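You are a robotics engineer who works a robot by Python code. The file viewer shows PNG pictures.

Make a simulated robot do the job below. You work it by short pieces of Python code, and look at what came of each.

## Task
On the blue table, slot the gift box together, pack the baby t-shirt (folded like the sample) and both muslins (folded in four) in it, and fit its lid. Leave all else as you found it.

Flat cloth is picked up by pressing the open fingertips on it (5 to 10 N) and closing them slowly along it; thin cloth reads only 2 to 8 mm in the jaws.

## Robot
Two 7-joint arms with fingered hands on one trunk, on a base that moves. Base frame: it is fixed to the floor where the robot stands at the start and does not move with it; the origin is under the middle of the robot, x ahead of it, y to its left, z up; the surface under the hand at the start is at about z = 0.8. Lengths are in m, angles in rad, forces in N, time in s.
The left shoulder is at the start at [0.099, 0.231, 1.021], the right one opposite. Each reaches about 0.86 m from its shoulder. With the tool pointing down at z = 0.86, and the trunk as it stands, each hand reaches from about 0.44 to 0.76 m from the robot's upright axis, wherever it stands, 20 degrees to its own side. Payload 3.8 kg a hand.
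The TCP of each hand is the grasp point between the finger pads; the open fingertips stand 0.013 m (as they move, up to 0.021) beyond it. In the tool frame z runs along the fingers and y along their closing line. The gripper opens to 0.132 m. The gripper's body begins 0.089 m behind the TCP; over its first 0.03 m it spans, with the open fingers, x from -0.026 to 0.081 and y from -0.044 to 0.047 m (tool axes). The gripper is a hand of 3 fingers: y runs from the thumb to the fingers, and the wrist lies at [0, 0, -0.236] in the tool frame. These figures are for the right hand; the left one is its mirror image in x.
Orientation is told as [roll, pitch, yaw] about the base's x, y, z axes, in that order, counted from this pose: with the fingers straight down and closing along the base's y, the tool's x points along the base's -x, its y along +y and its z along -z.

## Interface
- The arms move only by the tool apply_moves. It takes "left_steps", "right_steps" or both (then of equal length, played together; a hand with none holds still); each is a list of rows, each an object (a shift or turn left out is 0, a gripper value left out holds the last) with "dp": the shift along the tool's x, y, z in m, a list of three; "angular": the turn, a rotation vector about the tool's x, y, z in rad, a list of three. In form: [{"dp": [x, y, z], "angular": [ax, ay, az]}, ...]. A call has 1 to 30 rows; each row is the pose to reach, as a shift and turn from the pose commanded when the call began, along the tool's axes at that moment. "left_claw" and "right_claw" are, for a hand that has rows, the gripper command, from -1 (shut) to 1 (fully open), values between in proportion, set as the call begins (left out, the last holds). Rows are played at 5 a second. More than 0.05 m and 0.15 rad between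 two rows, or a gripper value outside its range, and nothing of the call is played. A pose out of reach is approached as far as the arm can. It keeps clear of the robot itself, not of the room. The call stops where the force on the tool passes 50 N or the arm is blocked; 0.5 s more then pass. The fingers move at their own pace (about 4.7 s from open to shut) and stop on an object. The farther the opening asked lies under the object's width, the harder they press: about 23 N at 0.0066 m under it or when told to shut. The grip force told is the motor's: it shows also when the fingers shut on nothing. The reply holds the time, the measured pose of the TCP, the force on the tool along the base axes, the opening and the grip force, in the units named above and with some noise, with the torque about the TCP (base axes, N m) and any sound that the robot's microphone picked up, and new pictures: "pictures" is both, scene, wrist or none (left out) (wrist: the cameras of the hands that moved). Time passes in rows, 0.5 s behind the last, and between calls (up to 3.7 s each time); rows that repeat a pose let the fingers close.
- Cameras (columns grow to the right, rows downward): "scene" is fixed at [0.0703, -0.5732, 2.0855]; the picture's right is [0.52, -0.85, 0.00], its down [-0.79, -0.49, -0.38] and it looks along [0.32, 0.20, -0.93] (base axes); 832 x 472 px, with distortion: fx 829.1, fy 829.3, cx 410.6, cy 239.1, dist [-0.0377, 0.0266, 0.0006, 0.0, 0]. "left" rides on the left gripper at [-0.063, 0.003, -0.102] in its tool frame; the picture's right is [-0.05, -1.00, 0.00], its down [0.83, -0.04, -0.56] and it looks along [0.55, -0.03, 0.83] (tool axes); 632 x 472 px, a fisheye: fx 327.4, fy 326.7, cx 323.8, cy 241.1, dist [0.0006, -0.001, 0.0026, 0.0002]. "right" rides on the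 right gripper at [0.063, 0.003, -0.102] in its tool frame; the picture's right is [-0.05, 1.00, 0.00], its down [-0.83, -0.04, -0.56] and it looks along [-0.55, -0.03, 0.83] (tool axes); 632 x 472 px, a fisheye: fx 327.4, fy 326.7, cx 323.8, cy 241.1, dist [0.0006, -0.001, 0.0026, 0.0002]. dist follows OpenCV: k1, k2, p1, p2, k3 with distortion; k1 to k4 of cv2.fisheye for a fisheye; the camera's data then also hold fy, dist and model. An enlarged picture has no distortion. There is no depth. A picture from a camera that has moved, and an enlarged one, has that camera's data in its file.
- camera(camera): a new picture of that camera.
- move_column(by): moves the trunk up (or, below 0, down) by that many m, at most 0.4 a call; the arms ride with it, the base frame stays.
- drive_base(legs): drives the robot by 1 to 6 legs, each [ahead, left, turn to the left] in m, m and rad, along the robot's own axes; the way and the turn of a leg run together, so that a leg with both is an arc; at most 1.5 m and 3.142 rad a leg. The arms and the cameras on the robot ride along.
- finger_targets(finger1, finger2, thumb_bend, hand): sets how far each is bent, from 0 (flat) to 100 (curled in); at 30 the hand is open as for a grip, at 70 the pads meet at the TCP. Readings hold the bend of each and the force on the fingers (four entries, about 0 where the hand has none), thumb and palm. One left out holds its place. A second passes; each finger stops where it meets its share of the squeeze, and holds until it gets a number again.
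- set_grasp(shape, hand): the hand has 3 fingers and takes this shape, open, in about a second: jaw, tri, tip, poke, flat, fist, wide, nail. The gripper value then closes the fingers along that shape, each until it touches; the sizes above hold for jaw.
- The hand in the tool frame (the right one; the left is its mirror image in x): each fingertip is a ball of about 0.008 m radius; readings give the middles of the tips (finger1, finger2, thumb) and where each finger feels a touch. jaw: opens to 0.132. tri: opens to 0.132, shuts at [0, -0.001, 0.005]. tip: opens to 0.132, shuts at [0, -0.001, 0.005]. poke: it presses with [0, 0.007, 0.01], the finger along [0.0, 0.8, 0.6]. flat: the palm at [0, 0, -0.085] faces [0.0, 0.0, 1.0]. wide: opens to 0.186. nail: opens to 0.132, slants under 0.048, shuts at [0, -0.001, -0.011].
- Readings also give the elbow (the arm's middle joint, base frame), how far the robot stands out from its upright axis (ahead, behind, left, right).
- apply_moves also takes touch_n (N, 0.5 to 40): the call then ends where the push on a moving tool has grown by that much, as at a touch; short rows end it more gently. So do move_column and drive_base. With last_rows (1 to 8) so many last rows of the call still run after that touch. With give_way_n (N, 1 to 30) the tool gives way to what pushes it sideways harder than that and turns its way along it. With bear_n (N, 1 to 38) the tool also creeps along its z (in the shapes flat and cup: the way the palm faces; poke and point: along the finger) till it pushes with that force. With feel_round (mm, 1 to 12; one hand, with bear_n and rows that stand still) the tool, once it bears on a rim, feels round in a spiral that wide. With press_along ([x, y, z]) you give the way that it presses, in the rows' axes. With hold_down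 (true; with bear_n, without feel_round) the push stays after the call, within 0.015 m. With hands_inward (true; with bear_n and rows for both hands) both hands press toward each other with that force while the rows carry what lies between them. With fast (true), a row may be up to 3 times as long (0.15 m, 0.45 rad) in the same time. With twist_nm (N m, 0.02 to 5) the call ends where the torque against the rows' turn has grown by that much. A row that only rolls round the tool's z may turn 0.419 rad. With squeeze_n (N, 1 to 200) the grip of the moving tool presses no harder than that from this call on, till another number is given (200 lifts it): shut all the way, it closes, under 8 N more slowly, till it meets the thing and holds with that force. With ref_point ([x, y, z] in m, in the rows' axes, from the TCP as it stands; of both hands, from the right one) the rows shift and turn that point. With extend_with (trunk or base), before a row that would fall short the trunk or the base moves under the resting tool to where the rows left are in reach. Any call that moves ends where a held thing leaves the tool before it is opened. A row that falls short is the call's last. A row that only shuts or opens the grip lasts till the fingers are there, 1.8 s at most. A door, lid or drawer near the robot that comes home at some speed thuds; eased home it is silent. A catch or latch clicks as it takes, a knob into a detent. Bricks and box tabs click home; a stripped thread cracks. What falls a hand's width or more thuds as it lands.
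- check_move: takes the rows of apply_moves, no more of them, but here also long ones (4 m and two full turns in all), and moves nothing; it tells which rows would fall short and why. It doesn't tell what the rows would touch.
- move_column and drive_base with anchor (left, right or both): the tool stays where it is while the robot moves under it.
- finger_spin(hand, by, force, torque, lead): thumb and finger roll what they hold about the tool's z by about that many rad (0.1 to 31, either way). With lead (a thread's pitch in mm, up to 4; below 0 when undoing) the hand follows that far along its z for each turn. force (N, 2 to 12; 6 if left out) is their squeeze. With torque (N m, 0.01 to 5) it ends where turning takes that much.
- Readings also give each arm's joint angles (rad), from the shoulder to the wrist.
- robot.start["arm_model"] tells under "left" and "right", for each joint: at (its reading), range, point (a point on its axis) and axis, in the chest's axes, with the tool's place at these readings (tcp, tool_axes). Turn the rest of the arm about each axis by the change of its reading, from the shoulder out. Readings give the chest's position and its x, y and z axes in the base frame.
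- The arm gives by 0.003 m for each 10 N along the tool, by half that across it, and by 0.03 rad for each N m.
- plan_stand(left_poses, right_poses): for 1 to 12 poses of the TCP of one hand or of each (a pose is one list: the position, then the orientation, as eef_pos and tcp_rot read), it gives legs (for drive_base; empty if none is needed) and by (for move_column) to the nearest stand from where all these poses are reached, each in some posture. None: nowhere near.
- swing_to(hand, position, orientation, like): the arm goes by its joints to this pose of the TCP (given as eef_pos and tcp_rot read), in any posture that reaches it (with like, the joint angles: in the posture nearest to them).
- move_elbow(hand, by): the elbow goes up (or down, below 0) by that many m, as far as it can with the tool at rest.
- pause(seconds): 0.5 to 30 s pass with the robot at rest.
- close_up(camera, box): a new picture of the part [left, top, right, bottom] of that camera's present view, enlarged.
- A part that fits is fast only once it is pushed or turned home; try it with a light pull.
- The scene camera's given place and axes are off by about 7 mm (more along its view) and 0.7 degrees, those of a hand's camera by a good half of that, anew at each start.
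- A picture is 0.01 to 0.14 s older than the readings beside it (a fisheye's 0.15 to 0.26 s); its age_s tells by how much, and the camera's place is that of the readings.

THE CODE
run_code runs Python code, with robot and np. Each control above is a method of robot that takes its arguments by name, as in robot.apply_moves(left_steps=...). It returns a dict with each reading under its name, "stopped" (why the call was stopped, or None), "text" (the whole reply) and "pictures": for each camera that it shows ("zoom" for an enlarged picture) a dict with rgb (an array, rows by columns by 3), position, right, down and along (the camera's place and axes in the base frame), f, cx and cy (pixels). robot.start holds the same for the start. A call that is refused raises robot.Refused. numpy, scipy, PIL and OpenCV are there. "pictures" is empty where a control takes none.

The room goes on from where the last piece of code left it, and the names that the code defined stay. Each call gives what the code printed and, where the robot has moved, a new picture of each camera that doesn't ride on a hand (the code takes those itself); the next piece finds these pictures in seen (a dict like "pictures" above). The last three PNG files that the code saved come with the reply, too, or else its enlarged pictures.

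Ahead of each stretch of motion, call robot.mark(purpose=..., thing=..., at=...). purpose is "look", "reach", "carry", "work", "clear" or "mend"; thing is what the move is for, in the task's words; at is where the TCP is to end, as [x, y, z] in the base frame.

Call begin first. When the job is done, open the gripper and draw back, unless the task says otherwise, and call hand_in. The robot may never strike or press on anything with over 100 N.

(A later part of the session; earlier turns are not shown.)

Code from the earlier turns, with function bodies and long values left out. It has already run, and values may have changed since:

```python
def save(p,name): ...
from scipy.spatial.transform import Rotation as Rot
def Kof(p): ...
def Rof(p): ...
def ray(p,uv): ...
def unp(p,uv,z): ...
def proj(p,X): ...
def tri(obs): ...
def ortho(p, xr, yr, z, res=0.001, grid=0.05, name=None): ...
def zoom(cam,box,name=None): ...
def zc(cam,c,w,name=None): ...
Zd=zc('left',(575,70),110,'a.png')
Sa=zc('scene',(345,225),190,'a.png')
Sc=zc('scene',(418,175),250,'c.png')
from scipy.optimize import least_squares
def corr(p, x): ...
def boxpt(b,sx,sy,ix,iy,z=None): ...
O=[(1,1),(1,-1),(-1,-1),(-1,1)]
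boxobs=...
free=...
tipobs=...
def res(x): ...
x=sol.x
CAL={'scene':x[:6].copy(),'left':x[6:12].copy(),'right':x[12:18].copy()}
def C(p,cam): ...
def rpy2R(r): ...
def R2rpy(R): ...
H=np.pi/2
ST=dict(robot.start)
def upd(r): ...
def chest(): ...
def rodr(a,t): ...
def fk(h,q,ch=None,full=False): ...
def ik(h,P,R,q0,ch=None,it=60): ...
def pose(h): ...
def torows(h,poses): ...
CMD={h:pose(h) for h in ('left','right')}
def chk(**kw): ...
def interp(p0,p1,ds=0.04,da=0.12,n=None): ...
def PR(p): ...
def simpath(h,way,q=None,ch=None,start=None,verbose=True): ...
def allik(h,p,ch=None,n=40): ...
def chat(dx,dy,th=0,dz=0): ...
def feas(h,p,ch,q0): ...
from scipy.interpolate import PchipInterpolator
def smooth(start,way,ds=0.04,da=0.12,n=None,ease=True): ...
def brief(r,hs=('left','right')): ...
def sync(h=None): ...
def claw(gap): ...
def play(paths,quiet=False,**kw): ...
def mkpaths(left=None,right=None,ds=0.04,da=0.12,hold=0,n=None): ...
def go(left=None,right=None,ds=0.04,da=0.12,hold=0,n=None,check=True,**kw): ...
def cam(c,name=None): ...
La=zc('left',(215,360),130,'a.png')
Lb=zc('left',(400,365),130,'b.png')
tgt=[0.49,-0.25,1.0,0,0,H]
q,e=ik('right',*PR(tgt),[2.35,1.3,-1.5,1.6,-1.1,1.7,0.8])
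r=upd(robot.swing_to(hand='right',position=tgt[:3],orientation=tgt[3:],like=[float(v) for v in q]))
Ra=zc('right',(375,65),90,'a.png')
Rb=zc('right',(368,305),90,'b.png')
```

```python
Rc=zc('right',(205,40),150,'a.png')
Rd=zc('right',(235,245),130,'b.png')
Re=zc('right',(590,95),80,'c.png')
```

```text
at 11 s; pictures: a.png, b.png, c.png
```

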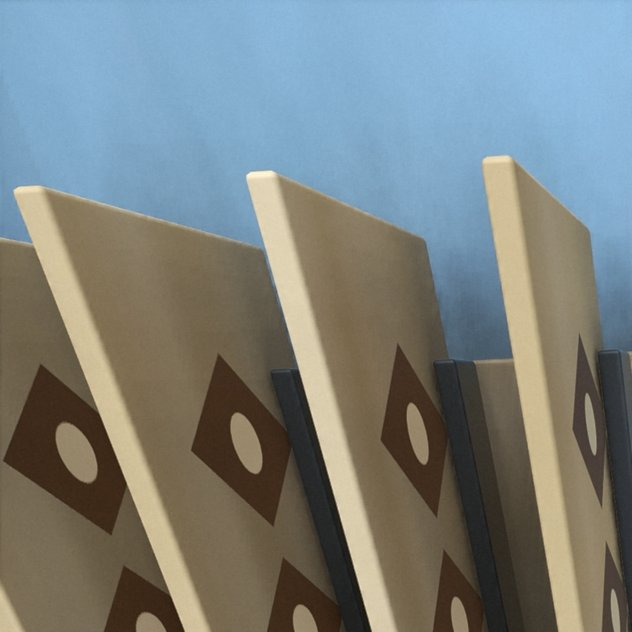

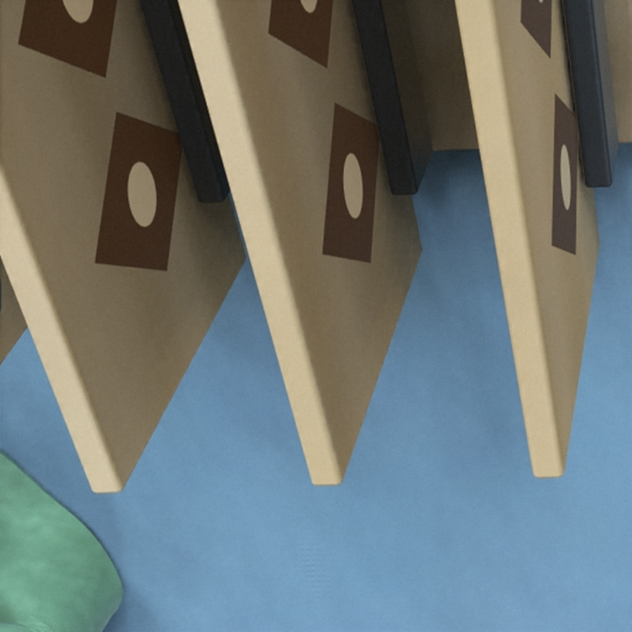

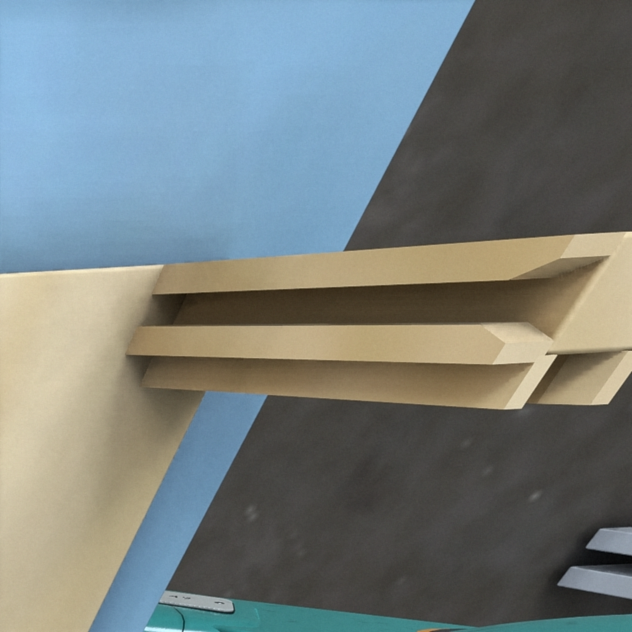

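```python
boxobs+= [('L1',La,(-1,1),[(279,169),(291,214),(217,213),(203,166)]),
('L1',Lb,(1,1),[(377,183),(363,233),(285,230),(301,181)]),
('R1',Ra,(1,-1),[(180,414),(184,166),(397,155),(385,406)]),
('R1',Rb,(1,1),[(229,541),(229,451),(366,449),(361,538)])]
free['p1R']+=[('R1',Rc,(497,157))]; free['p2R']+=[('R1',Rc,(260,172))]; free['p3R']+=[('R1',Rc,(28,187))]
free['p1L']+=[('R1',Rd,(548,477)),('L1',Lb,(536,347))]; free['p2L']+=[('R1',Rd,(326,485))]
free['p3L']=[('R1',Rd,(107,492)),('S',Sc,(258,74))]
free['p1c1']+=[('R1',Rd,(565.5,177)),('L1',Lb,(439,298))]; free['p2c1']+=[('R1',Rd,(353,185.5)),('L1',Lb,(569,302))]
free['p1c2']+=[('L1',Lb,(405,374))]; free['p1c3']+=[('L1',Lb,(374.5,443))]; free['p1c4']+=[('L1',Lb,(347.5,506)),('R1',Rc,(590,424))]
free['p2c4']+=[('R1',Rc,(418,434))]
free['finFL']=[('R1',Rb,(308,13)),('S',Sa,(222,174))]
free['finNR']=[('R1',Re,(127,354)),('L1',La,(451,361))]
free['finFR']=[('L1',Lb,(131,376)),('L',Zd,(160,544))]
names=list(free)
views=['L','L1','R','R1']
def camfor(c,x):
    if c=='S': return x[:6]
    base=x[6:12] if c[0]=='L' else x[12:18]
    i=views.index(c); return base+x[24+6*i:30+6*i]
NV=24+6*len(views)
x0=np.r_[x[:24],np.zeros(6*len(views)),np.concatenate([tri([(corr(p,CAL[{'S':'scene','L':'left','R':'right'}[c[0]]]),uv) for c,p,uv in free[n]])[0] for n in names])]
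def res(x):
    b=x[18:24]; r=[]
    r+=list(x[:6]/np.r_[.007,.007,.012,[.012]*3]); r+=list(x[6:12]/np.r_[[.003]*3,[.007]*3]); r+=list(x[12:18]/np.r_[[.003]*3,[.007]*3])
    r+=list((x[24:NV].reshape(-1,6)/np.r_[[.002]*3,[.004]*3]).ravel())
    for c,p,s,uvs in boxobs:
        q=corr(p,camfor(c,x)); X=[boxpt(b,*s,*o) for o in O]
        r+=list(((proj(q,X)-np.array(uvs))/2).ravel())
    for i,n in enumerate(names):
        X=x[NV+3*i:NV+3+3*i]
        for c,p,uv in free[n]: r+=list((proj(corr(p,camfor(c,x)),X)[0]-uv)/1.5)
    for c,p,X,uv in tipobs: r+=list((proj(corr(p,camfor(c,x)),X)[0]-uv)/10)
    return np.array(r)
sol=least_squares(res,x0,loss='soft_l1'); x=sol.x
print(sol.cost, np.round(res(x),1)[np.abs(res(x))>2], np.where(np.abs(res(x))>2))
print('S',x[:6],'\nL',x[6:12],'\nR',x[12:18],'\nbox',x[18:24]); print(x[24:NV].reshape(-1,6))
for i,n in enumerate(names): print(n,x[NV+3*i:NV+3+3*i])
CAL={'scene':x[:6].copy(),'left':x[6:12].copy(),'right':x[12:18].copy()}
BOX=x[18:24].copy()
q=C(Rc,'right'); print(unp(q,[(497,157),(260,172),(28,187)],0.898)); q=C(Rd,'right'); print(unp(q,[(548,477),(326,485),(107,492),(533,477),(564,477)],0.898))
```

```text
40.80642842655701 [-2.2  2.1  5.9] (array([137, 284, 289]),)
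S [-0.0023 -0.0004 -0.0132 -0.004   0.0147 -0.0218] 
L [-0.0014  0.0003 -0.0002 -0.0007 -0.0066  0.0046] 
R [-0.002   0.0003  0.002  -0.002   0.0004 -0.0012] 
box [ 0.3441 -0.1883 -0.0055  0.1249  0.0185  0.9015]
[[-0.0003 -0.0016 -0.0008  0.0026 -0.0017  0.0064]
 [-0.0003  0.0019  0.0007 -0.0031  0.     -0.0025]
 [-0.0008 -0.0011 -0.     -0.0005  0.0067 -0.0008]
 [-0.      0.0014  0.0009 -0.0001 -0.0059  0.0004]]
lidFL [ 0.5031 -0.4017  0.819 ]
d0 [ 0.3134 -0.5139  0.8196]
d1 [ 0.3329 -0.4748  0.8195]
d2 [ 0.3748 -0.4608  0.8194]
d3 [ 0.4138 -0.4802  0.8191]
d4 [ 0.4279 -0.5218  0.8194]
d5 [ 0.4085 -0.5611  0.8191]
d7 [ 0.3276 -0.5556  0.8194]
knob [ 0.371  -0.5186  0.8455]
p1c1 [ 0.5279 -0.1766  0.8552]
p1c2 [ 0.5281 -0.2197  0.8549]
p1c3 [ 0.5278 -0.2627  0.8547]
p1c4 [ 0.5275 -0.3053  0.8552]
p2c1 [ 0.5697 -0.177   0.8552]
p2c4 [ 0.5687 -0.3055  0.8558]
p1R [ 0.531  -0.3461  0.8958]
p1L [ 0.5318 -0.1361  0.8966]
p2L [ 0.5734 -0.1364  0.8963]
p2R [ 0.5729 -0.3463  0.8956]
p3R [ 0.6145 -0.3465  0.8955]
p4R [ 0.657  -0.3464  0.895 ]
p1Rb [ 0.5297 -0.3455  0.8123]
baseNRtop [ 0.2185 -0.3146  0.8234]
p3L [ 0.6148 -0.1372  0.8968]
finFL [ 0.4498 -0.095   0.8226]
finNR [ 0.2384 -0.2926  0.812 ]
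finFR [ 0.4504 -0.2907  0.8153]
[[ 0.5313 -0.3476  0.898 ]
 [ 0.5727 -0.3479  0.898 ]
 [ 0.6139 -0.3482  0.898 ]]
[[ 0.5332 -0.1389  0.898 ]
 [ 0.5746 -0.1393  0.898 ]
 [ 0.6158 -0.1399  0.898 ]
 [ 0.536  -0.1391  0.898 ]
 [ 0.5302 -0.1388  0.898 ]]
at 11 s; pictures: none, as the robot has not moved
```

```python
robot.mark(purpose='reach',thing='gift box panel',at=[0.5318,-0.2415,0.884])
r=go(right=[[0.525,-0.243,0.96,0,0,H],[0.5318,-0.2415,0.922,0,0,H]],n=12,right_claw=claw(0.024))
print(r['right_fingertips'],r['right_bend'])
R2=cam('right','a.png'); Lc=zc('left',(425,405),120,'b.png')
```

```text
t 13.9 stopped None
 right [0.5316, -0.2413, 0.9228] [-0.002, -0.002, 1.571] F[0.1, 0.0, 0.4] T[0.01, 0.01, -0.01] gap 0.0248 grip 0.1 q[ 2.45  1.36 -1.6   1.7  -1.2   1.62  0.85]
 right joints allow a turn about the tool's z of: [2.269, -3.84]
[[0.0122, 0.0203, 0.0051], [-0.0126, 0.0199, 0.0047], [-0.0001, -0.0214, 0.0034]] [63.0, 63.0, 63.0]
at 14 s; pictures: scene, a.png, b.png
```

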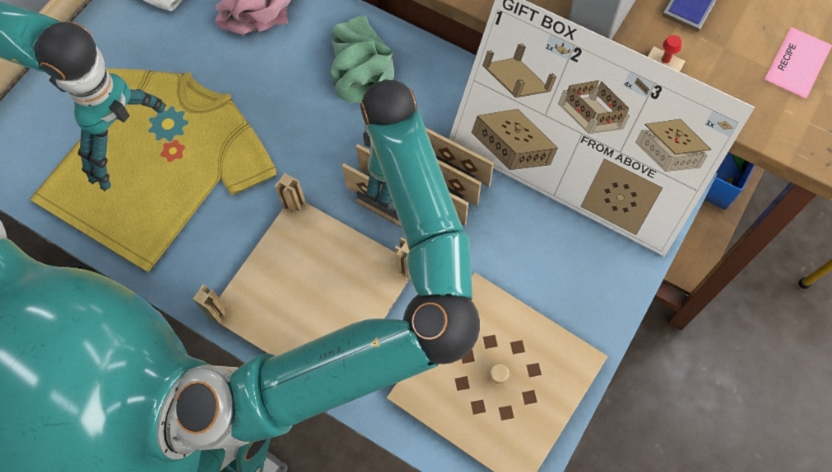

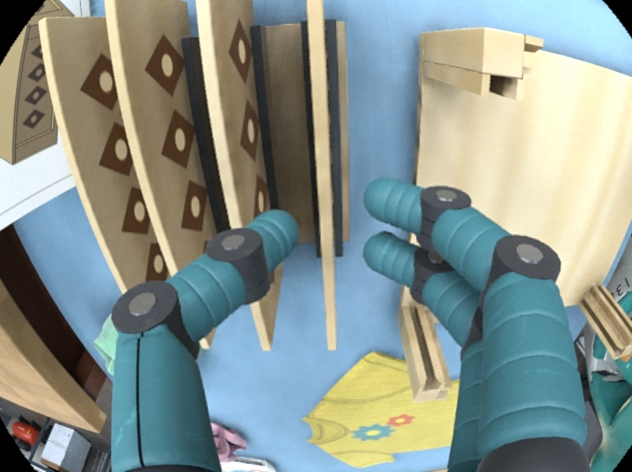

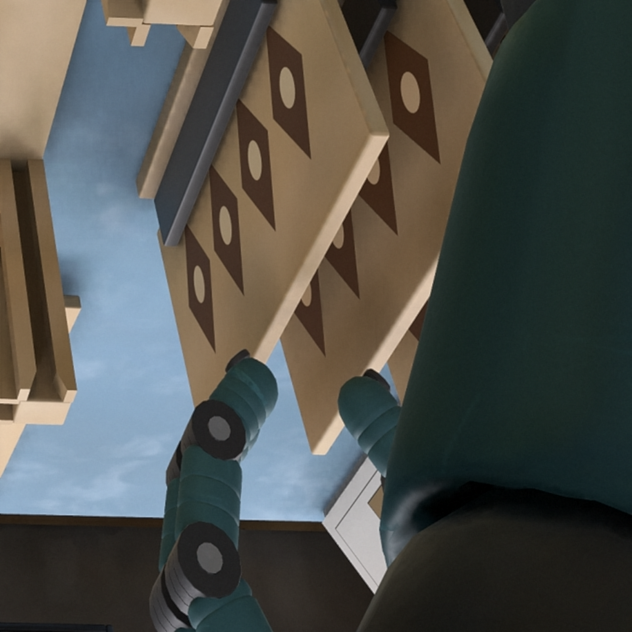

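```python
def totool(h,X):
    P,R=pose(h); return (np.array(X)-P)@R
def unp_plane(p,uv,n,X0):
    d=ray(p,uv); o=np.array(p['position']); n=np.array(n)
    t=((np.array(X0)-o)@n)/(d@n); return o+d*t[:,None]
P,R=pose('right'); q=C(R2,'right')
print('thumb joints',totool('right',unp_plane(q,[(232,243),(143,304)],R[:,0],P+R[:,0]*0.010)))
print('f1 joints',totool('right',unp_plane(q,[(446,196),(531,254)],R[:,0],P+R[:,0]*0.022)))
tips=P+np.array(ST['right_fingertips'])@R.T; print(proj(q,tips))
print('panel line',unp(q,[(316,5),(322,150),(332,350)],0.898))
print(proj(C(Lc,'left'),tips))
```

```text
thumb joints [[ 0.01   -0.029  -0.0214]
 [ 0.01   -0.0479 -0.0481]]
f1 joints [[ 0.022   0.0343 -0.0205]
 [ 0.022   0.0459 -0.0501]]
[[383.2755 190.5927]
 [380.0398 247.827 ]
 [271.8194 227.6523]]
panel line [[ 0.5318 -0.3207  0.898 ]
 [ 0.5329 -0.2634  0.898 ]
 [ 0.534  -0.1379  0.898 ]]
[[240.3672 397.3238]
 [260.5299 362.9341]
 [379.8426 388.7708]]
at 14 s; pictures: none, as the robot has not moved
```

```python
r=go(right=[[0.5328,-0.2415,0.884,0,0,H]],n=5,right_claw=claw(0.018),touch_n=6)
if not r['stopped']:
    r=go(right=[CMD['right']],n=3,right_claw=-1,check=False)
    print(r['right_fingertips'],r['right_finger forces'])
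R3=cam('right','a.png'); Lc=zc('left',(425,405),120,'b.png')
```

```text
t 15.8 stopped None
 right [0.5327, -0.2413, 0.8841] [0.0, -0.002, 1.571] F[0.0, -0.1, 0.2] T[0.02, -0.01, 0.0] gap 0.0188 grip 0.0 q[ 2.38  1.36 -1.61  1.75 -1.24  1.54  0.86]
 right joints allow a turn about the tool's z of: [2.094, -3.84]
t 17.6 stopped None
 right [0.5327, -0.2412, 0.8842] [0.0, -0.002, 1.569] F[-0.3, -0.2, 0.3] T[0.04, 0.03, -0.01] gap 0.0033 grip 22.9 q[ 2.38  1.36 -1.61  1.74 -1.24  1.54  0.86]
 right joints allow a turn about the tool's z of: [2.094, -3.84]
[[0.0118, 0.0089, 0.0055], [-0.0123, 0.008, 0.0056], [0.0004, -0.0083, 0.0033]] [10.7, 10.3, 0.0, 0.1, 20.7, 0.0]
at 18 s; pictures: scene, a.png, b.png
```

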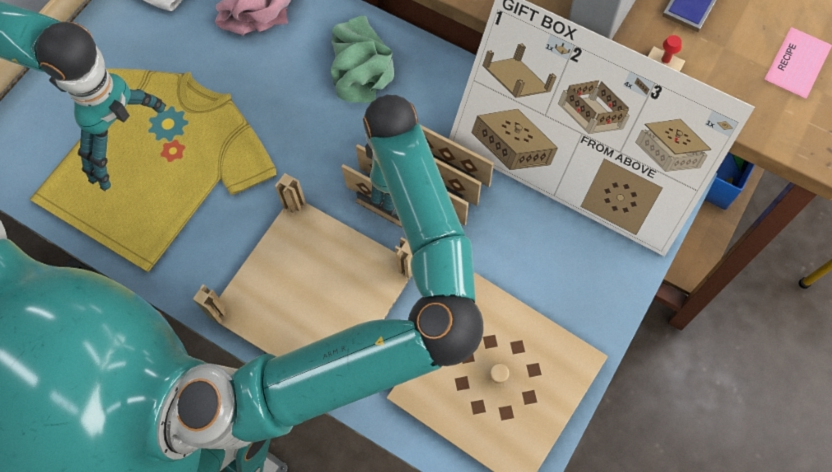

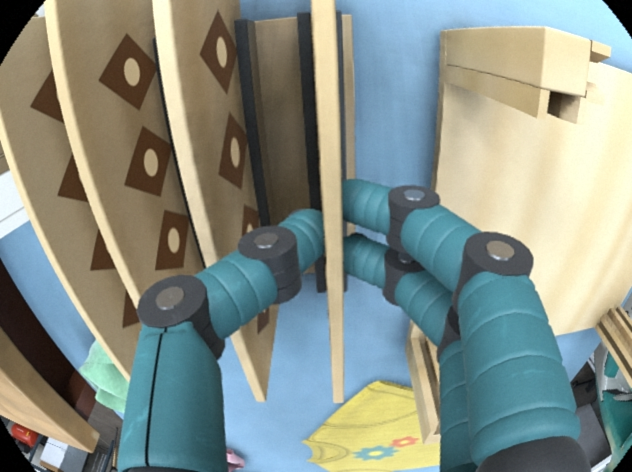

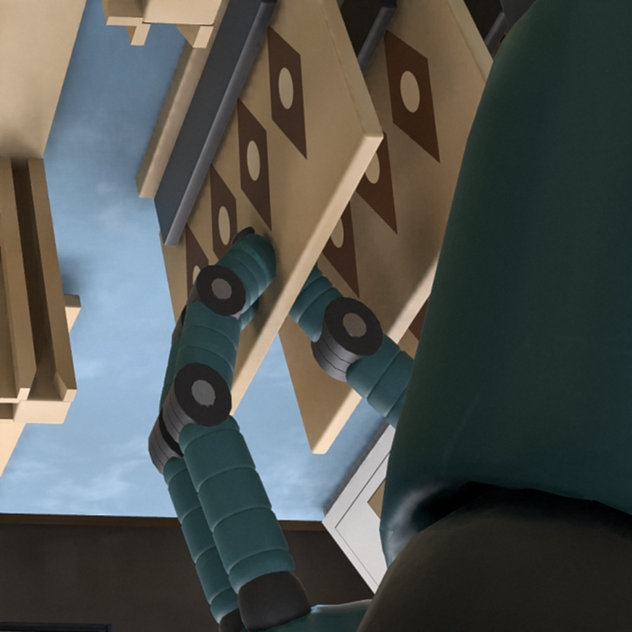

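```python
robot.mark(purpose='carry',thing='gift box panel',at=[0.4594,-0.189,0.892])
r=go(right=[[0.5328,-0.2415,0.915,0,0,H],[0.525,-0.236,0.955,0,0,H],[0.495,-0.21,0.985,0,0,H],[0.4594,-0.189,0.982,0,0,H-0.005]],ds=0.022)
R4=cam('right','a.png'); Lc=zc('left',(385,395),130,'b.png'); Se=zc('scene',(310,190),140,'c.png')
```

```text
t 19.9 stopped None
 right [0.459, -0.1887, 0.9827] [-0.002, -0.002, 1.569] F[0.2, -0.1, -0.3] T[0.03, 0.03, -0.01] gap 0.0033 grip 22.4 q[ 2.59  1.35 -1.51  1.88 -1.06  1.71  1.1 ]
 right joints allow a turn about the tool's z of: [1.92, -4.189]
at 20 s; pictures: scene, a.png, b.png, c.png
```

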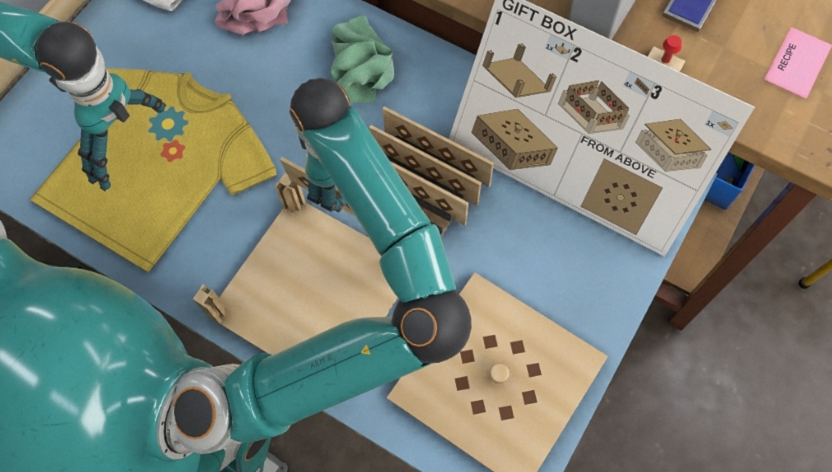

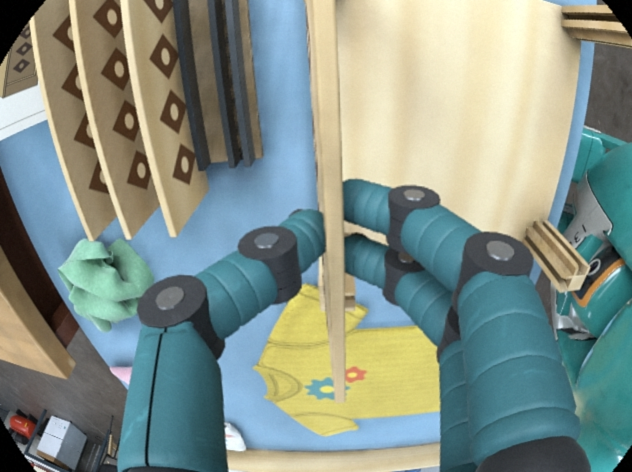

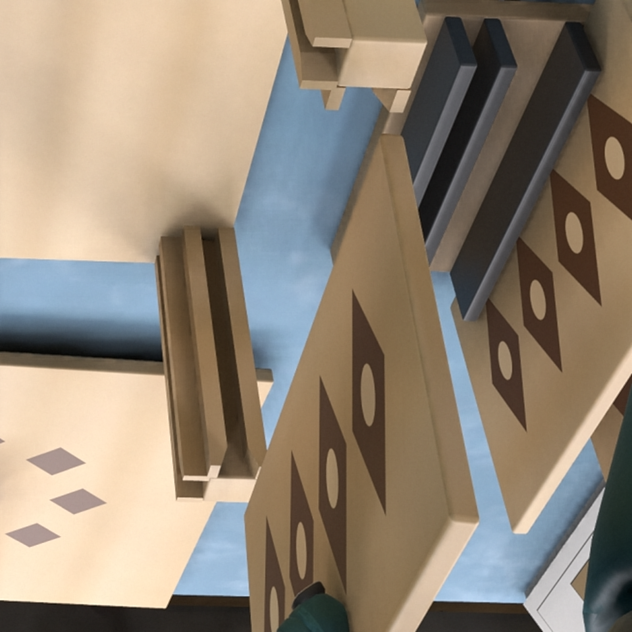

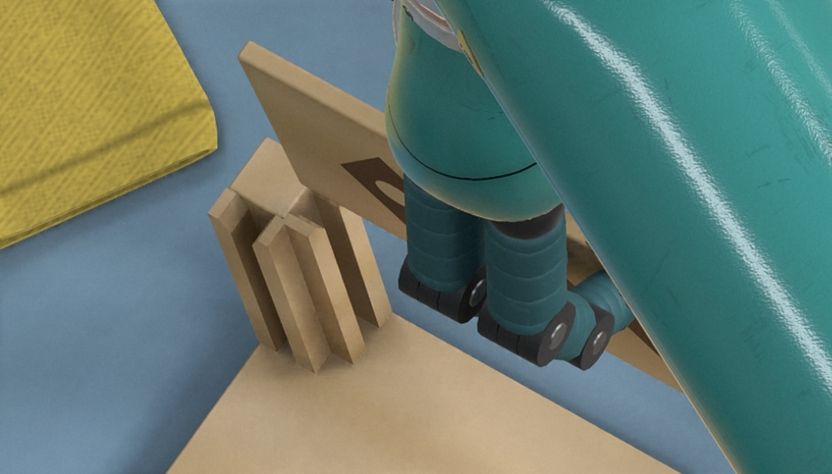

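```python
Rt=zc('right',(320,20),130,'a.png')
qL=C(Lc,'left'); qS=C(Se,'scene')
print('bot near',tri([(qL,(385,135)),(qS,(301,183))]))
print('top near',tri([(qL,(451,516)),(qS,(239,55))]), 'top far',tri([(qL,(479,522)),(qS,(249,41))]))
print('core x-y+',tri([(qL,(341,39)),(qS,(230,189))]),'core x+y+',tri([(qL,(426,42)),(qS,(270,138))]),'core x-y-',tri([(qL,(327,87)),(qS,(281,217))]))
print('inner fin tip',tri([(qL,(324,109)),(qS,(311,235))]))
print('fins',unp(qL,[(324,109),(338,109),(390,111),(405,111)],0.9015))
print('FR',unp(qL,[(209,478),(220,466),(256,477),(265,467)],0.9015))
print('panel bottom',unp(qL,[(385,135),(402,136),(245,517)],0.911))
```

```text
bot near (array([ 0.4589, -0.0852,  0.9131]), [0.00048114158561560406, 0.00048114158561538375])
top near (array([ 0.4529, -0.0851,  0.9947]), [0.0004908588220732898, 0.0004908588220732188]) top far (array([ 0.4577, -0.0852,  0.9954]), [7.921084880795613e-05, 7.921084880793427e-05])
core x-y+ (array([ 0.449 , -0.0652,  0.9017]), [0.0018046525335409535, 0.0018046525335408687]) core x+y+ (array([ 0.4687, -0.0655,  0.9012]), [0.0006532953697491248, 0.0006532953697491017]) core x-y- (array([ 0.4486, -0.0825,  0.9027]), [0.0018229257822465676, 0.00182292578224666])
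inner fin tip (array([ 0.4491, -0.0921,  0.9019]), [0.0011691180847872348, 0.0011691180847873542])
fins [[ 0.4481 -0.0923  0.9015]
 [ 0.4516 -0.0921  0.9015]
 [ 0.4649 -0.0923  0.9015]
 [ 0.4687 -0.0921  0.9015]]
FR [[ 0.4469 -0.2976  0.9015]
 [ 0.4494 -0.2886  0.9015]
 [ 0.4628 -0.2961  0.9015]
 [ 0.4647 -0.2886  0.9015]]
panel bottom [[ 0.4606 -0.0884  0.911 ]
 [ 0.4648 -0.0886  0.911 ]
 [ 0.4586 -0.3027  0.911 ]]
at 20 s; pictures: a.png
```

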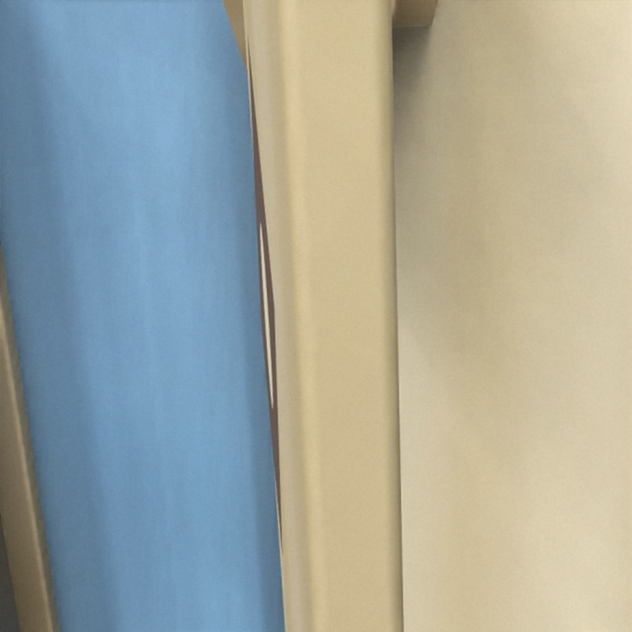

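```python
def Rw(ax,a): return Rot.from_euler(ax,a).as_matrix()
Rp=Rw('y',0.07)@rpy2R([0,0,H-0.005])
robot.mark(purpose='work',thing='gift box panel',at=[0.4608,-0.1887,0.888])
pts=[(np.array([0.4608,-0.1887,z]),Rp) for z in [0.978,0.974,0.970,0.966,0.961,0.955,0.948,0.94,0.93,0.92,0.91,0.902,0.896,0.892,0.888,0.885]]
r=play({'right':pts},touch_n=5)
R4=cam('right','a.png'); Lc=zc('left',(385,380),130,'b.png'); Se=zc('scene',(310,190),140,'c.png')
```

```text
t 24.9 stopped stopped in row 16 (right hand): the force on the tool changed by as much as was asked; the commanded pose now lies on the row's line, as far along as the tool got
 right [0.4611, -0.189, 0.8878] [0.07, 0.0, 1.564] F[0.4, -0.3, 1.6] T[0.0, 0.0, -0.01] gap 0.0030 grip 22.7 q[ 2.42  1.34 -1.59  1.96 -1.15  1.54  1.11]
 right joints allow a turn about the tool's z of: [1.92, -4.189]
 stopped in row 16 (right hand): the force on the tool changed by as much as was asked; the commanded pose now lies on the row's line, as far along as the tool got
at 25 s; pictures: scene, a.png, b.png, c.png
```

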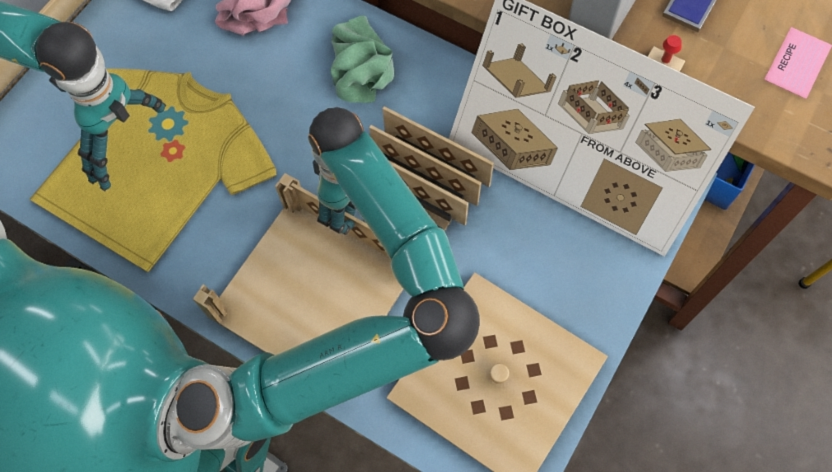

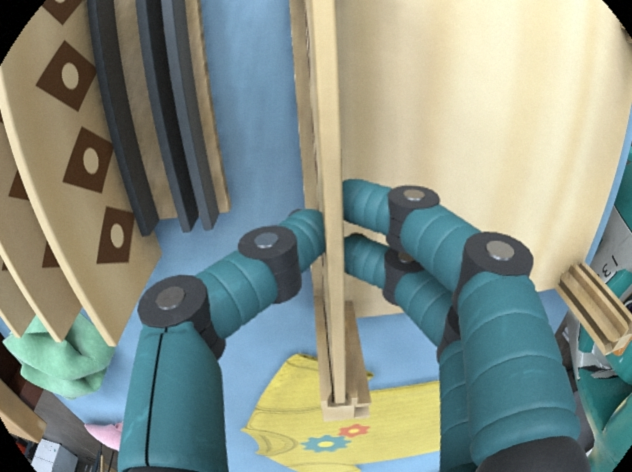

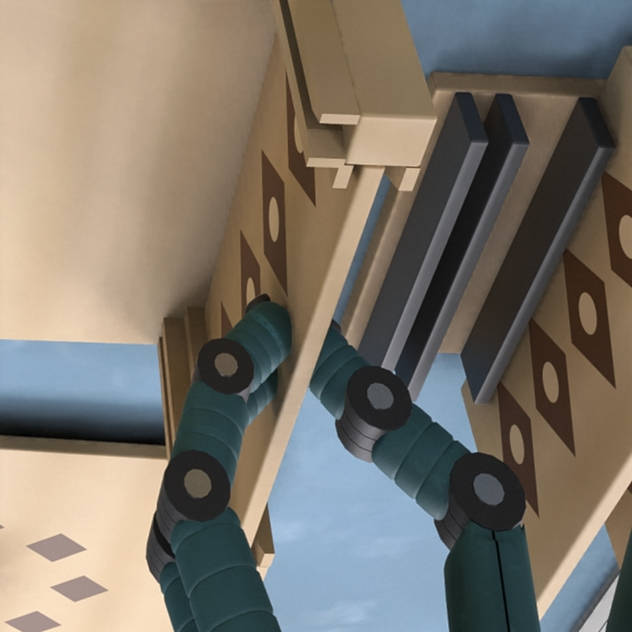

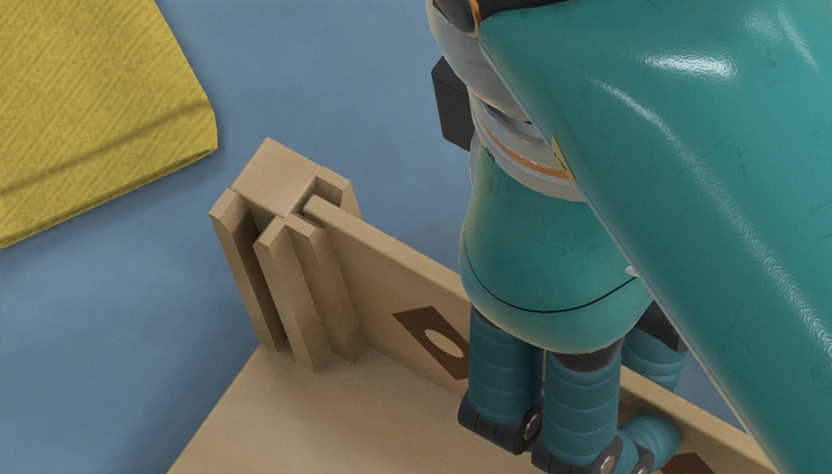

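```python
r=play({'right':[CMD['right']]*5},bear_n=18)
print(r['text'][-700:])
Lc=zc('left',(385,380),130,'b.png'); Se2=zc('scene',(310,190),140,'c.png')
```

```text
t 26.0 stopped None
 right [0.4609, -0.189, 0.8865] [0.061, -0.003, 1.564] F[1.4, -1.7, 17.5] T[0.01, 0.04, 0.0] gap 0.0033 grip 23.2 q[ 2.42  1.35 -1.58  1.97 -1.16  1.54  1.11]
 right joints allow a turn about the tool's z of: [1.92, -4.189]
 [70.0, 70.0, 69.0]
right_finger forces: [12.3, 12.4, 0.0, 0.0, 25.9, 0.0]
right_fingertips: [[0.0117, 0.0078, 0.0037], [-0.0117, 0.0084, 0.0035], [-0.0001, -0.0082, 0.0026]]
right_touch: [[0.0123, 0.0034, 0.004], [-0.0114, 0.0034, 0.0034], [0.0001, -0.0027, 0.0038]]
right_joint angles: [2.417, 1.347, -1.583, 1.972, -1.159, 1.538, 1.112]
right_elbow: [0.3189, -0.444, 1.1289]
right joints allow a turn about the tool's z of: [1.92, -4.189]
trunk travel left (down, up): [-0.304, 0.177]
robot x, y, heading: [-0.0011, -0.0018, 0.001]
stands out: [0.53, 0.29, 0.48, 0.51]
chest position: [0.0539, 0.0001, 1.0055]
chest axes: [[0.8459, -0.0001, -0.5333], [0.0, 1.0, -0.0002], [0.5333, 0.0002, 0.8459]]
at 26 s; pictures: scene, b.png, c.png
```

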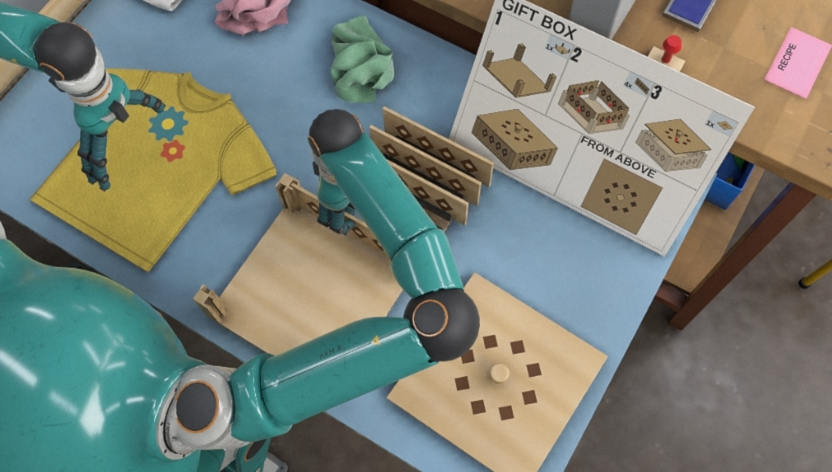

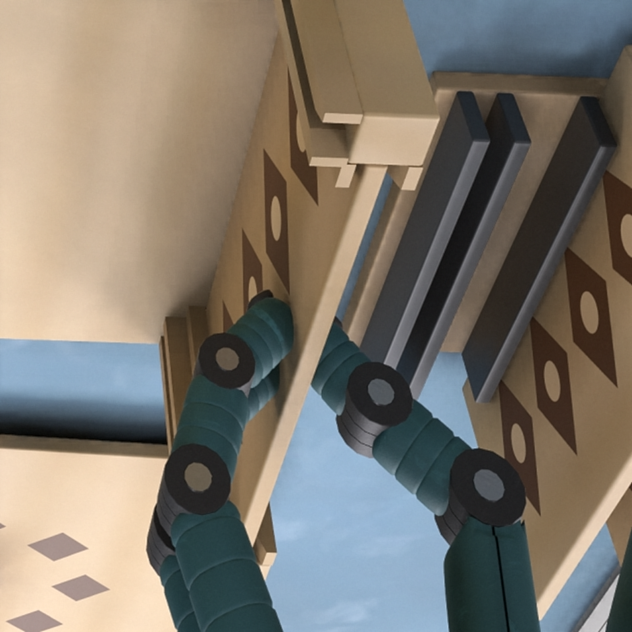

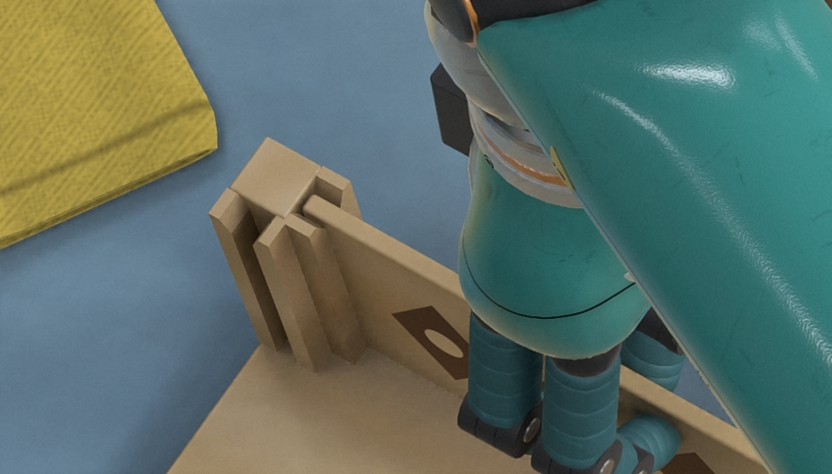

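```python
robot.mark(purpose='clear',thing='gift box panel',at=[0.461,-0.189,0.925])
P,R=CMD['right']
pts=[(P+[0,0,0.001],R)]*3+[(P+[0,0,0.012],R),(P+[0,0,0.032],R)]
r=play({'right':pts},right_claw=claw(0.019))
robot.mark(purpose='reach',thing='gift box panel',at=[0.5742,-0.2418,0.884])
r=go(right=[[0.49,-0.203,0.935,0,0,H],[0.56,-0.236,0.932,0,0,H],[0.5742,-0.2418,0.918,0,0,H]],ds=0.03)
R2=cam('right','a.png'); q=C(R2,'right')
```

```text
t 27.4 stopped None
 right [0.4595, -0.1887, 0.9115] [0.068, 0.0, 1.564] F[0.1, -0.1, 0.1] T[0.03, 0.01, -0.01] gap 0.0195 grip 0.1 q[ 2.45  1.35 -1.55  1.94 -1.12  1.6   1.11]
 right joints allow a turn about the tool's z of: [1.92, -4.189]
t 29.3 stopped None
 right [0.5752, -0.2419, 0.9178] [0.002, 0.004, 1.573] F[0.0, -0.1, 0.2] T[0.01, -0.01, -0.01] gap 0.0195 grip 0.0 q[ 2.4   1.26 -1.58  1.5  -1.23  1.64  0.74]
 right joints allow a turn about the tool's z of: [2.269, -3.665]
at 29 s; pictures: scene, a.png
```

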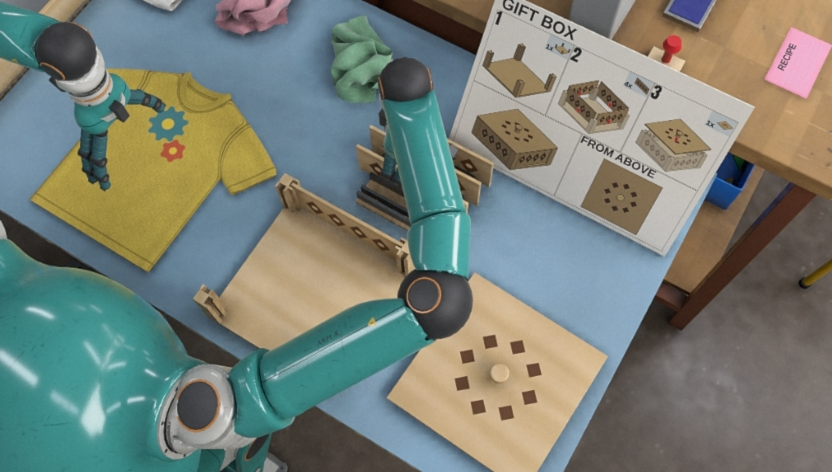

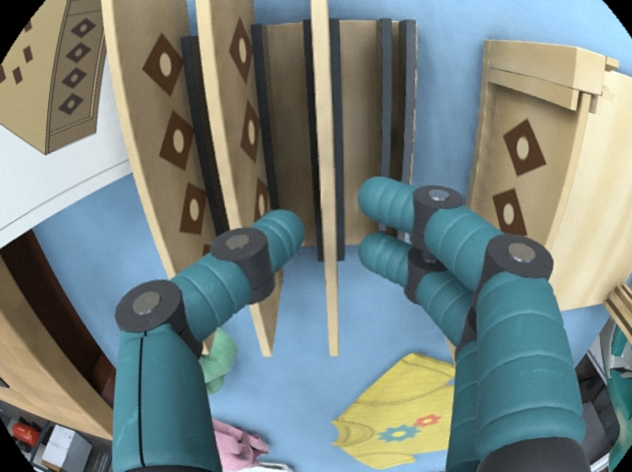

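```python
def Rpanel(yaw,tilt=0.07): return rpy2R([0,0,yaw])@Rw('x',-tilt)
print(R2rpy(Rpanel(H)),R2rpy(Rp))
r=go(right=[(np.array([0.5747,-0.2418,0.884]),Rpanel(H))],n=4,touch_n=6)
assert not r['stopped']
r=go(right=[CMD['right']],n=3,right_claw=-1,check=False)
print(r['right_fingertips'],r['right_finger forces'])
way=[(np.array([0.5747,-0.2418,0.915]),Rpanel(H)),(np.array([0.565,-0.238,0.965]),Rpanel(H)),(np.array([0.53,-0.22,0.995]),Rpanel(H+0.15)),(np.array([0.43,-0.14,0.997]),Rpanel(H+0.9)),(np.array([0.3447,-0.0715,0.982]),Rpanel(np.pi-0.005))]
simpath('right',way)
print(robot.check_move(right_steps=torows('right',smooth(CMD['right'],way,ds=0.03)))['text'])
```

```text
[0.07   0.     1.5708] [0.07   0.0003 1.5658]
t 31.1 stopped None
 right [0.5754, -0.2414, 0.883] [0.068, 0.0, 1.571] F[0.0, -0.2, 0.6] T[0.04, -0.01, -0.01] gap 0.0195 grip 0.0 q[ 2.33  1.22 -1.59  1.46 -1.22  1.62  0.72]
 right joints allow a turn about the tool's z of: [2.269, -3.665]
t 32.7 stopped None
 right [0.5754, -0.2415, 0.8828] [0.068, 0.0, 1.571] F[-0.1, -0.3, 0.6] T[0.06, -0.01, -0.02] gap 0.0030 grip 23.1 q[ 2.33  1.23 -1.59  1.46 -1.22  1.62  0.72]
 right joints allow a turn about the tool's z of: [2.269, -3.665]
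[[0.0125, 0.0074, 0.0039], [-0.0127, 0.0081, 0.0047], [-0.0003, -0.0089, 0.0034]] [10.2, 9.9, 0.1, 0.0, 20.0, 0.0]
[ 0.575 -0.242  0.915] [ 2.4   1.22 -1.6   1.42 -1.18  1.68  0.71] err 0.0000 max 0.0000 elbow [ 0.35 -0.41  1.12]
[ 0.565 -0.238  0.965] [ 2.5   1.21 -1.61  1.39 -1.13  1.77  0.71] err 0.0000 max 0.0000 elbow [ 0.34 -0.41  1.15]
[ 0.53  -0.22   0.995] [ 2.57  1.24 -1.59  1.5  -1.08  1.81  0.68] err 0.0000 max 0.0000 elbow [ 0.33 -0.41  1.16]
[ 0.43  -0.14   0.997] [ 2.59  1.2  -1.41  1.87 -0.99  1.79  0.38] err 0.0000 max 0.0000 elbow [ 0.33 -0.4   1.17]
[ 0.345 -0.072  0.982] [ 2.56  1.02 -1.22  2.09 -0.95  1.73  0.13] err 0.0000 max 0.0000 elbow [ 0.36 -0.35  1.17]
every row is in reach
right fingertips at the last pose, as now bent (base frame): [[0.357, -0.08, 0.977], [0.333, -0.08, 0.977], [0.345, -0.063, 0.978]]
at 33 s; pictures: scene
```

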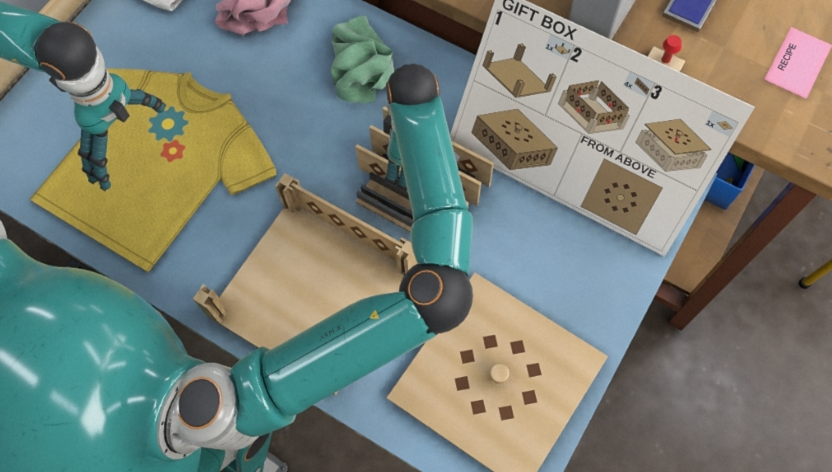

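```python
sync('right')
robot.mark(purpose='carry',thing='gift box panel',at=[0.3447,-0.0715,0.888])
r=go(right=way,ds=0.03)
R4=cam('right','a.png'); Lc=zc('left',(310,370),260,'b.png'); Se=zc('scene',(255,240),260,'c.png')
```

```text
t 36.8 stopped None
 right [0.3444, -0.0718, 0.9827] [0.068, -0.003, 3.137] F[0.1, -0.4, -0.7] T[0.06, 0.0, -0.01] gap 0.0030 grip 22.7 q[ 2.56  1.03 -1.23  2.09 -0.95  1.72  0.13]
 right joints allow a turn about the tool's z of: [2.967, -3.316]
at 37 s; pictures: scene, a.png, b.png, c.png
```

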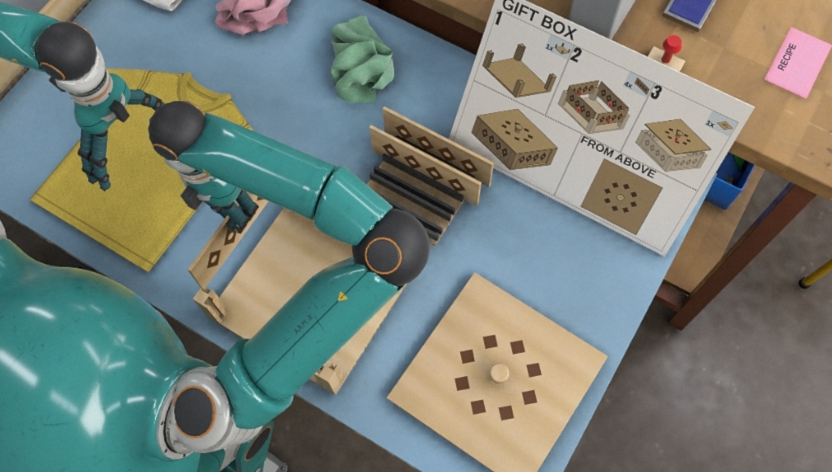

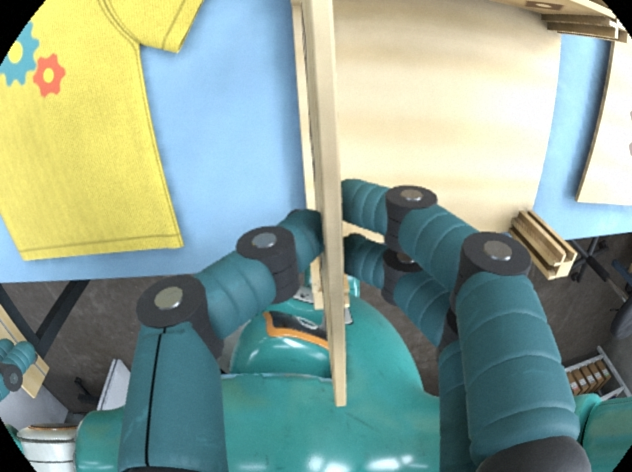

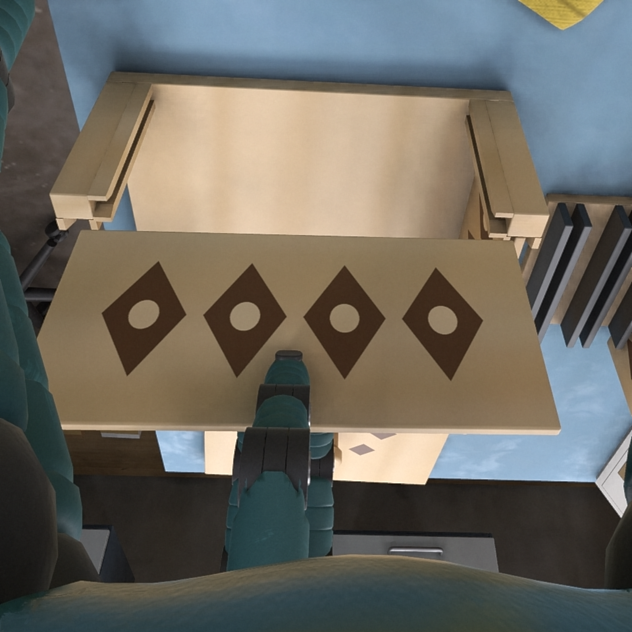

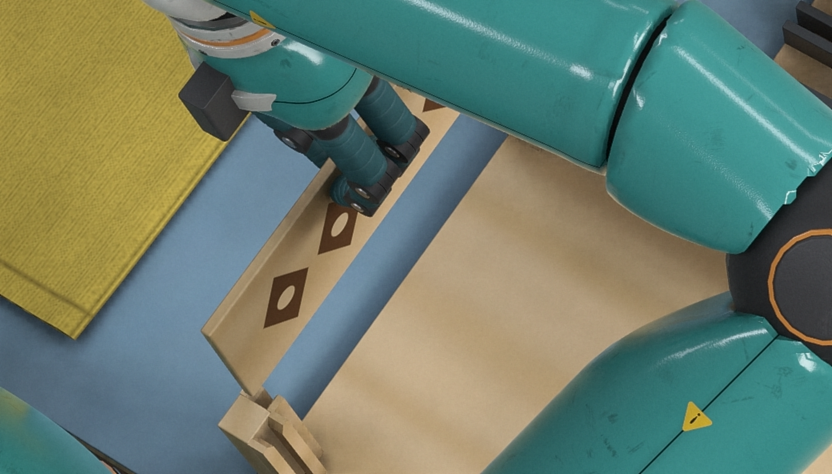

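```python
Lc=zc('left',(205,340),60,'a.png'); Ld=zc('left',(405,345),60,'b.png'); Se=zc('scene',(207,290),139,'c.png')
```

```text
at 37 s; pictures: a.png, b.png, c.png
```

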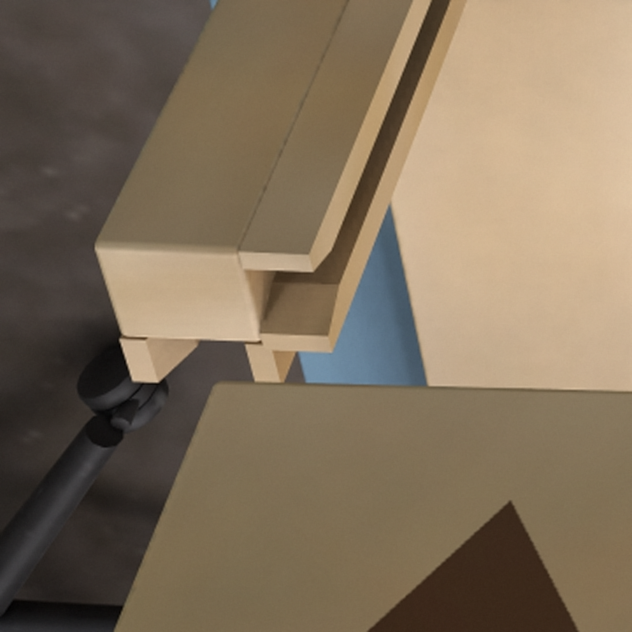

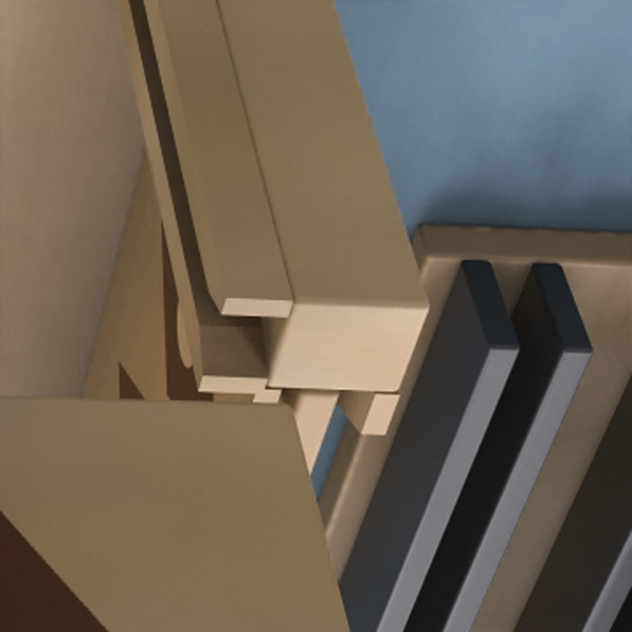

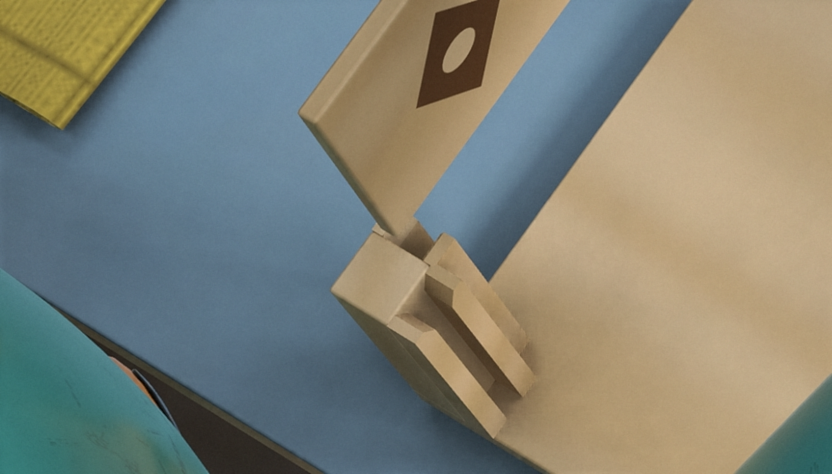

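```python
qL=C(Lc,'left'); qD=C(Ld,'left'); qS=C(Se,'scene')
b,e=tri([(qL,(215,381)),(qS,(381,229))]); print('panel corner (+y face)',b,e)
a,e=tri([(qL,(240,250)),(qS,(373,231))]); print('core x+y+',a,e)
a2,e=tri([(qL,(261,342)),(qS,(428,265))]); print('core x+y-',a2,e)
print('far corner',unp(qD,[(291,404)],b[2]),'FL core',unp(qD,[(292,301),(268,388)],(a[2]+a2[2])/2))
print('near corner',unp(qL,[(215,381)],b[2]),'NL core',unp(qL,[(240,250),(261,342)],(a[2]+a2[2])/2))
print('scene: top',unp(qS,[(298,112)],b[2]+0.083),'bot',unp(qS,[(381,229)],b[2]))
```

```text
panel corner (+y face) [ 0.2375 -0.0699  0.915 ] [0.00044488729751065564, 0.00044488729751076454]
core x+y+ [ 0.2376 -0.0623  0.9009] [0.0009489237063696625, 0.0009489237063695985]
core x+y- [ 0.2372 -0.0802  0.9015] [0.0009242835847530721, 0.0009242835847530435]
far corner [[ 0.4471 -0.0681  0.915 ]] FL core [[ 0.4497 -0.0651  0.9012]
 [ 0.45   -0.0838  0.9012]]
near corner [[ 0.237  -0.0698  0.915 ]] NL core [[ 0.2369 -0.0616  0.9012]
 [ 0.2362 -0.0803  0.9012]]
scene: top [[ 0.2395 -0.0709  0.998 ]] bot [[ 0.2379 -0.0701  0.915 ]]
at 37 s; pictures: none, as the robot has not moved
```

```python
def insert(xy,R,z0,zend=0.884):
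    zs=[z for z in [0.977,0.972,0.967,0.961,0.955,0.948,0.94,0.93,0.92,0.91,0.902,0.896,0.891,0.887,0.884,0.882] if z<z0]
    return play({'right':[(np.array([xy[0],xy[1],z]),R) for z in zs]},touch_n=6)
sync('right')
robot.mark(purpose='work',thing='gift box panel',at=[0.3454,-0.0725,0.887])
r=insert((0.3454,-0.0725),Rpanel(np.pi-0.013),0.982)
Lc=zc('left',(310,340),260,'b.png'); R4=cam('right','a.png')
```

```text
t 41.7 stopped stopped in row 16 (right hand): the force on the tool changed by as much as was asked; the commanded pose now lies on the row's line, as far along as the tool got
 right [0.3454, -0.0726, 0.8858] [0.075, 0.0, 3.133] F[-0.5, 0.1, 1.4] T[0.02, -0.04, -0.02] gap 0.0033 grip 22.5 q[ 2.42  1.01 -1.36  2.26 -1.16  1.55  0.2 ]
 right joints allow a turn about the tool's z of: [2.967, -3.316]
 stopped in row 16 (right hand): the force on the tool changed by as much as was asked; the commanded pose now lies on the row's line, as far along as the tool got
at 42 s; pictures: scene, b.png, a.png
```

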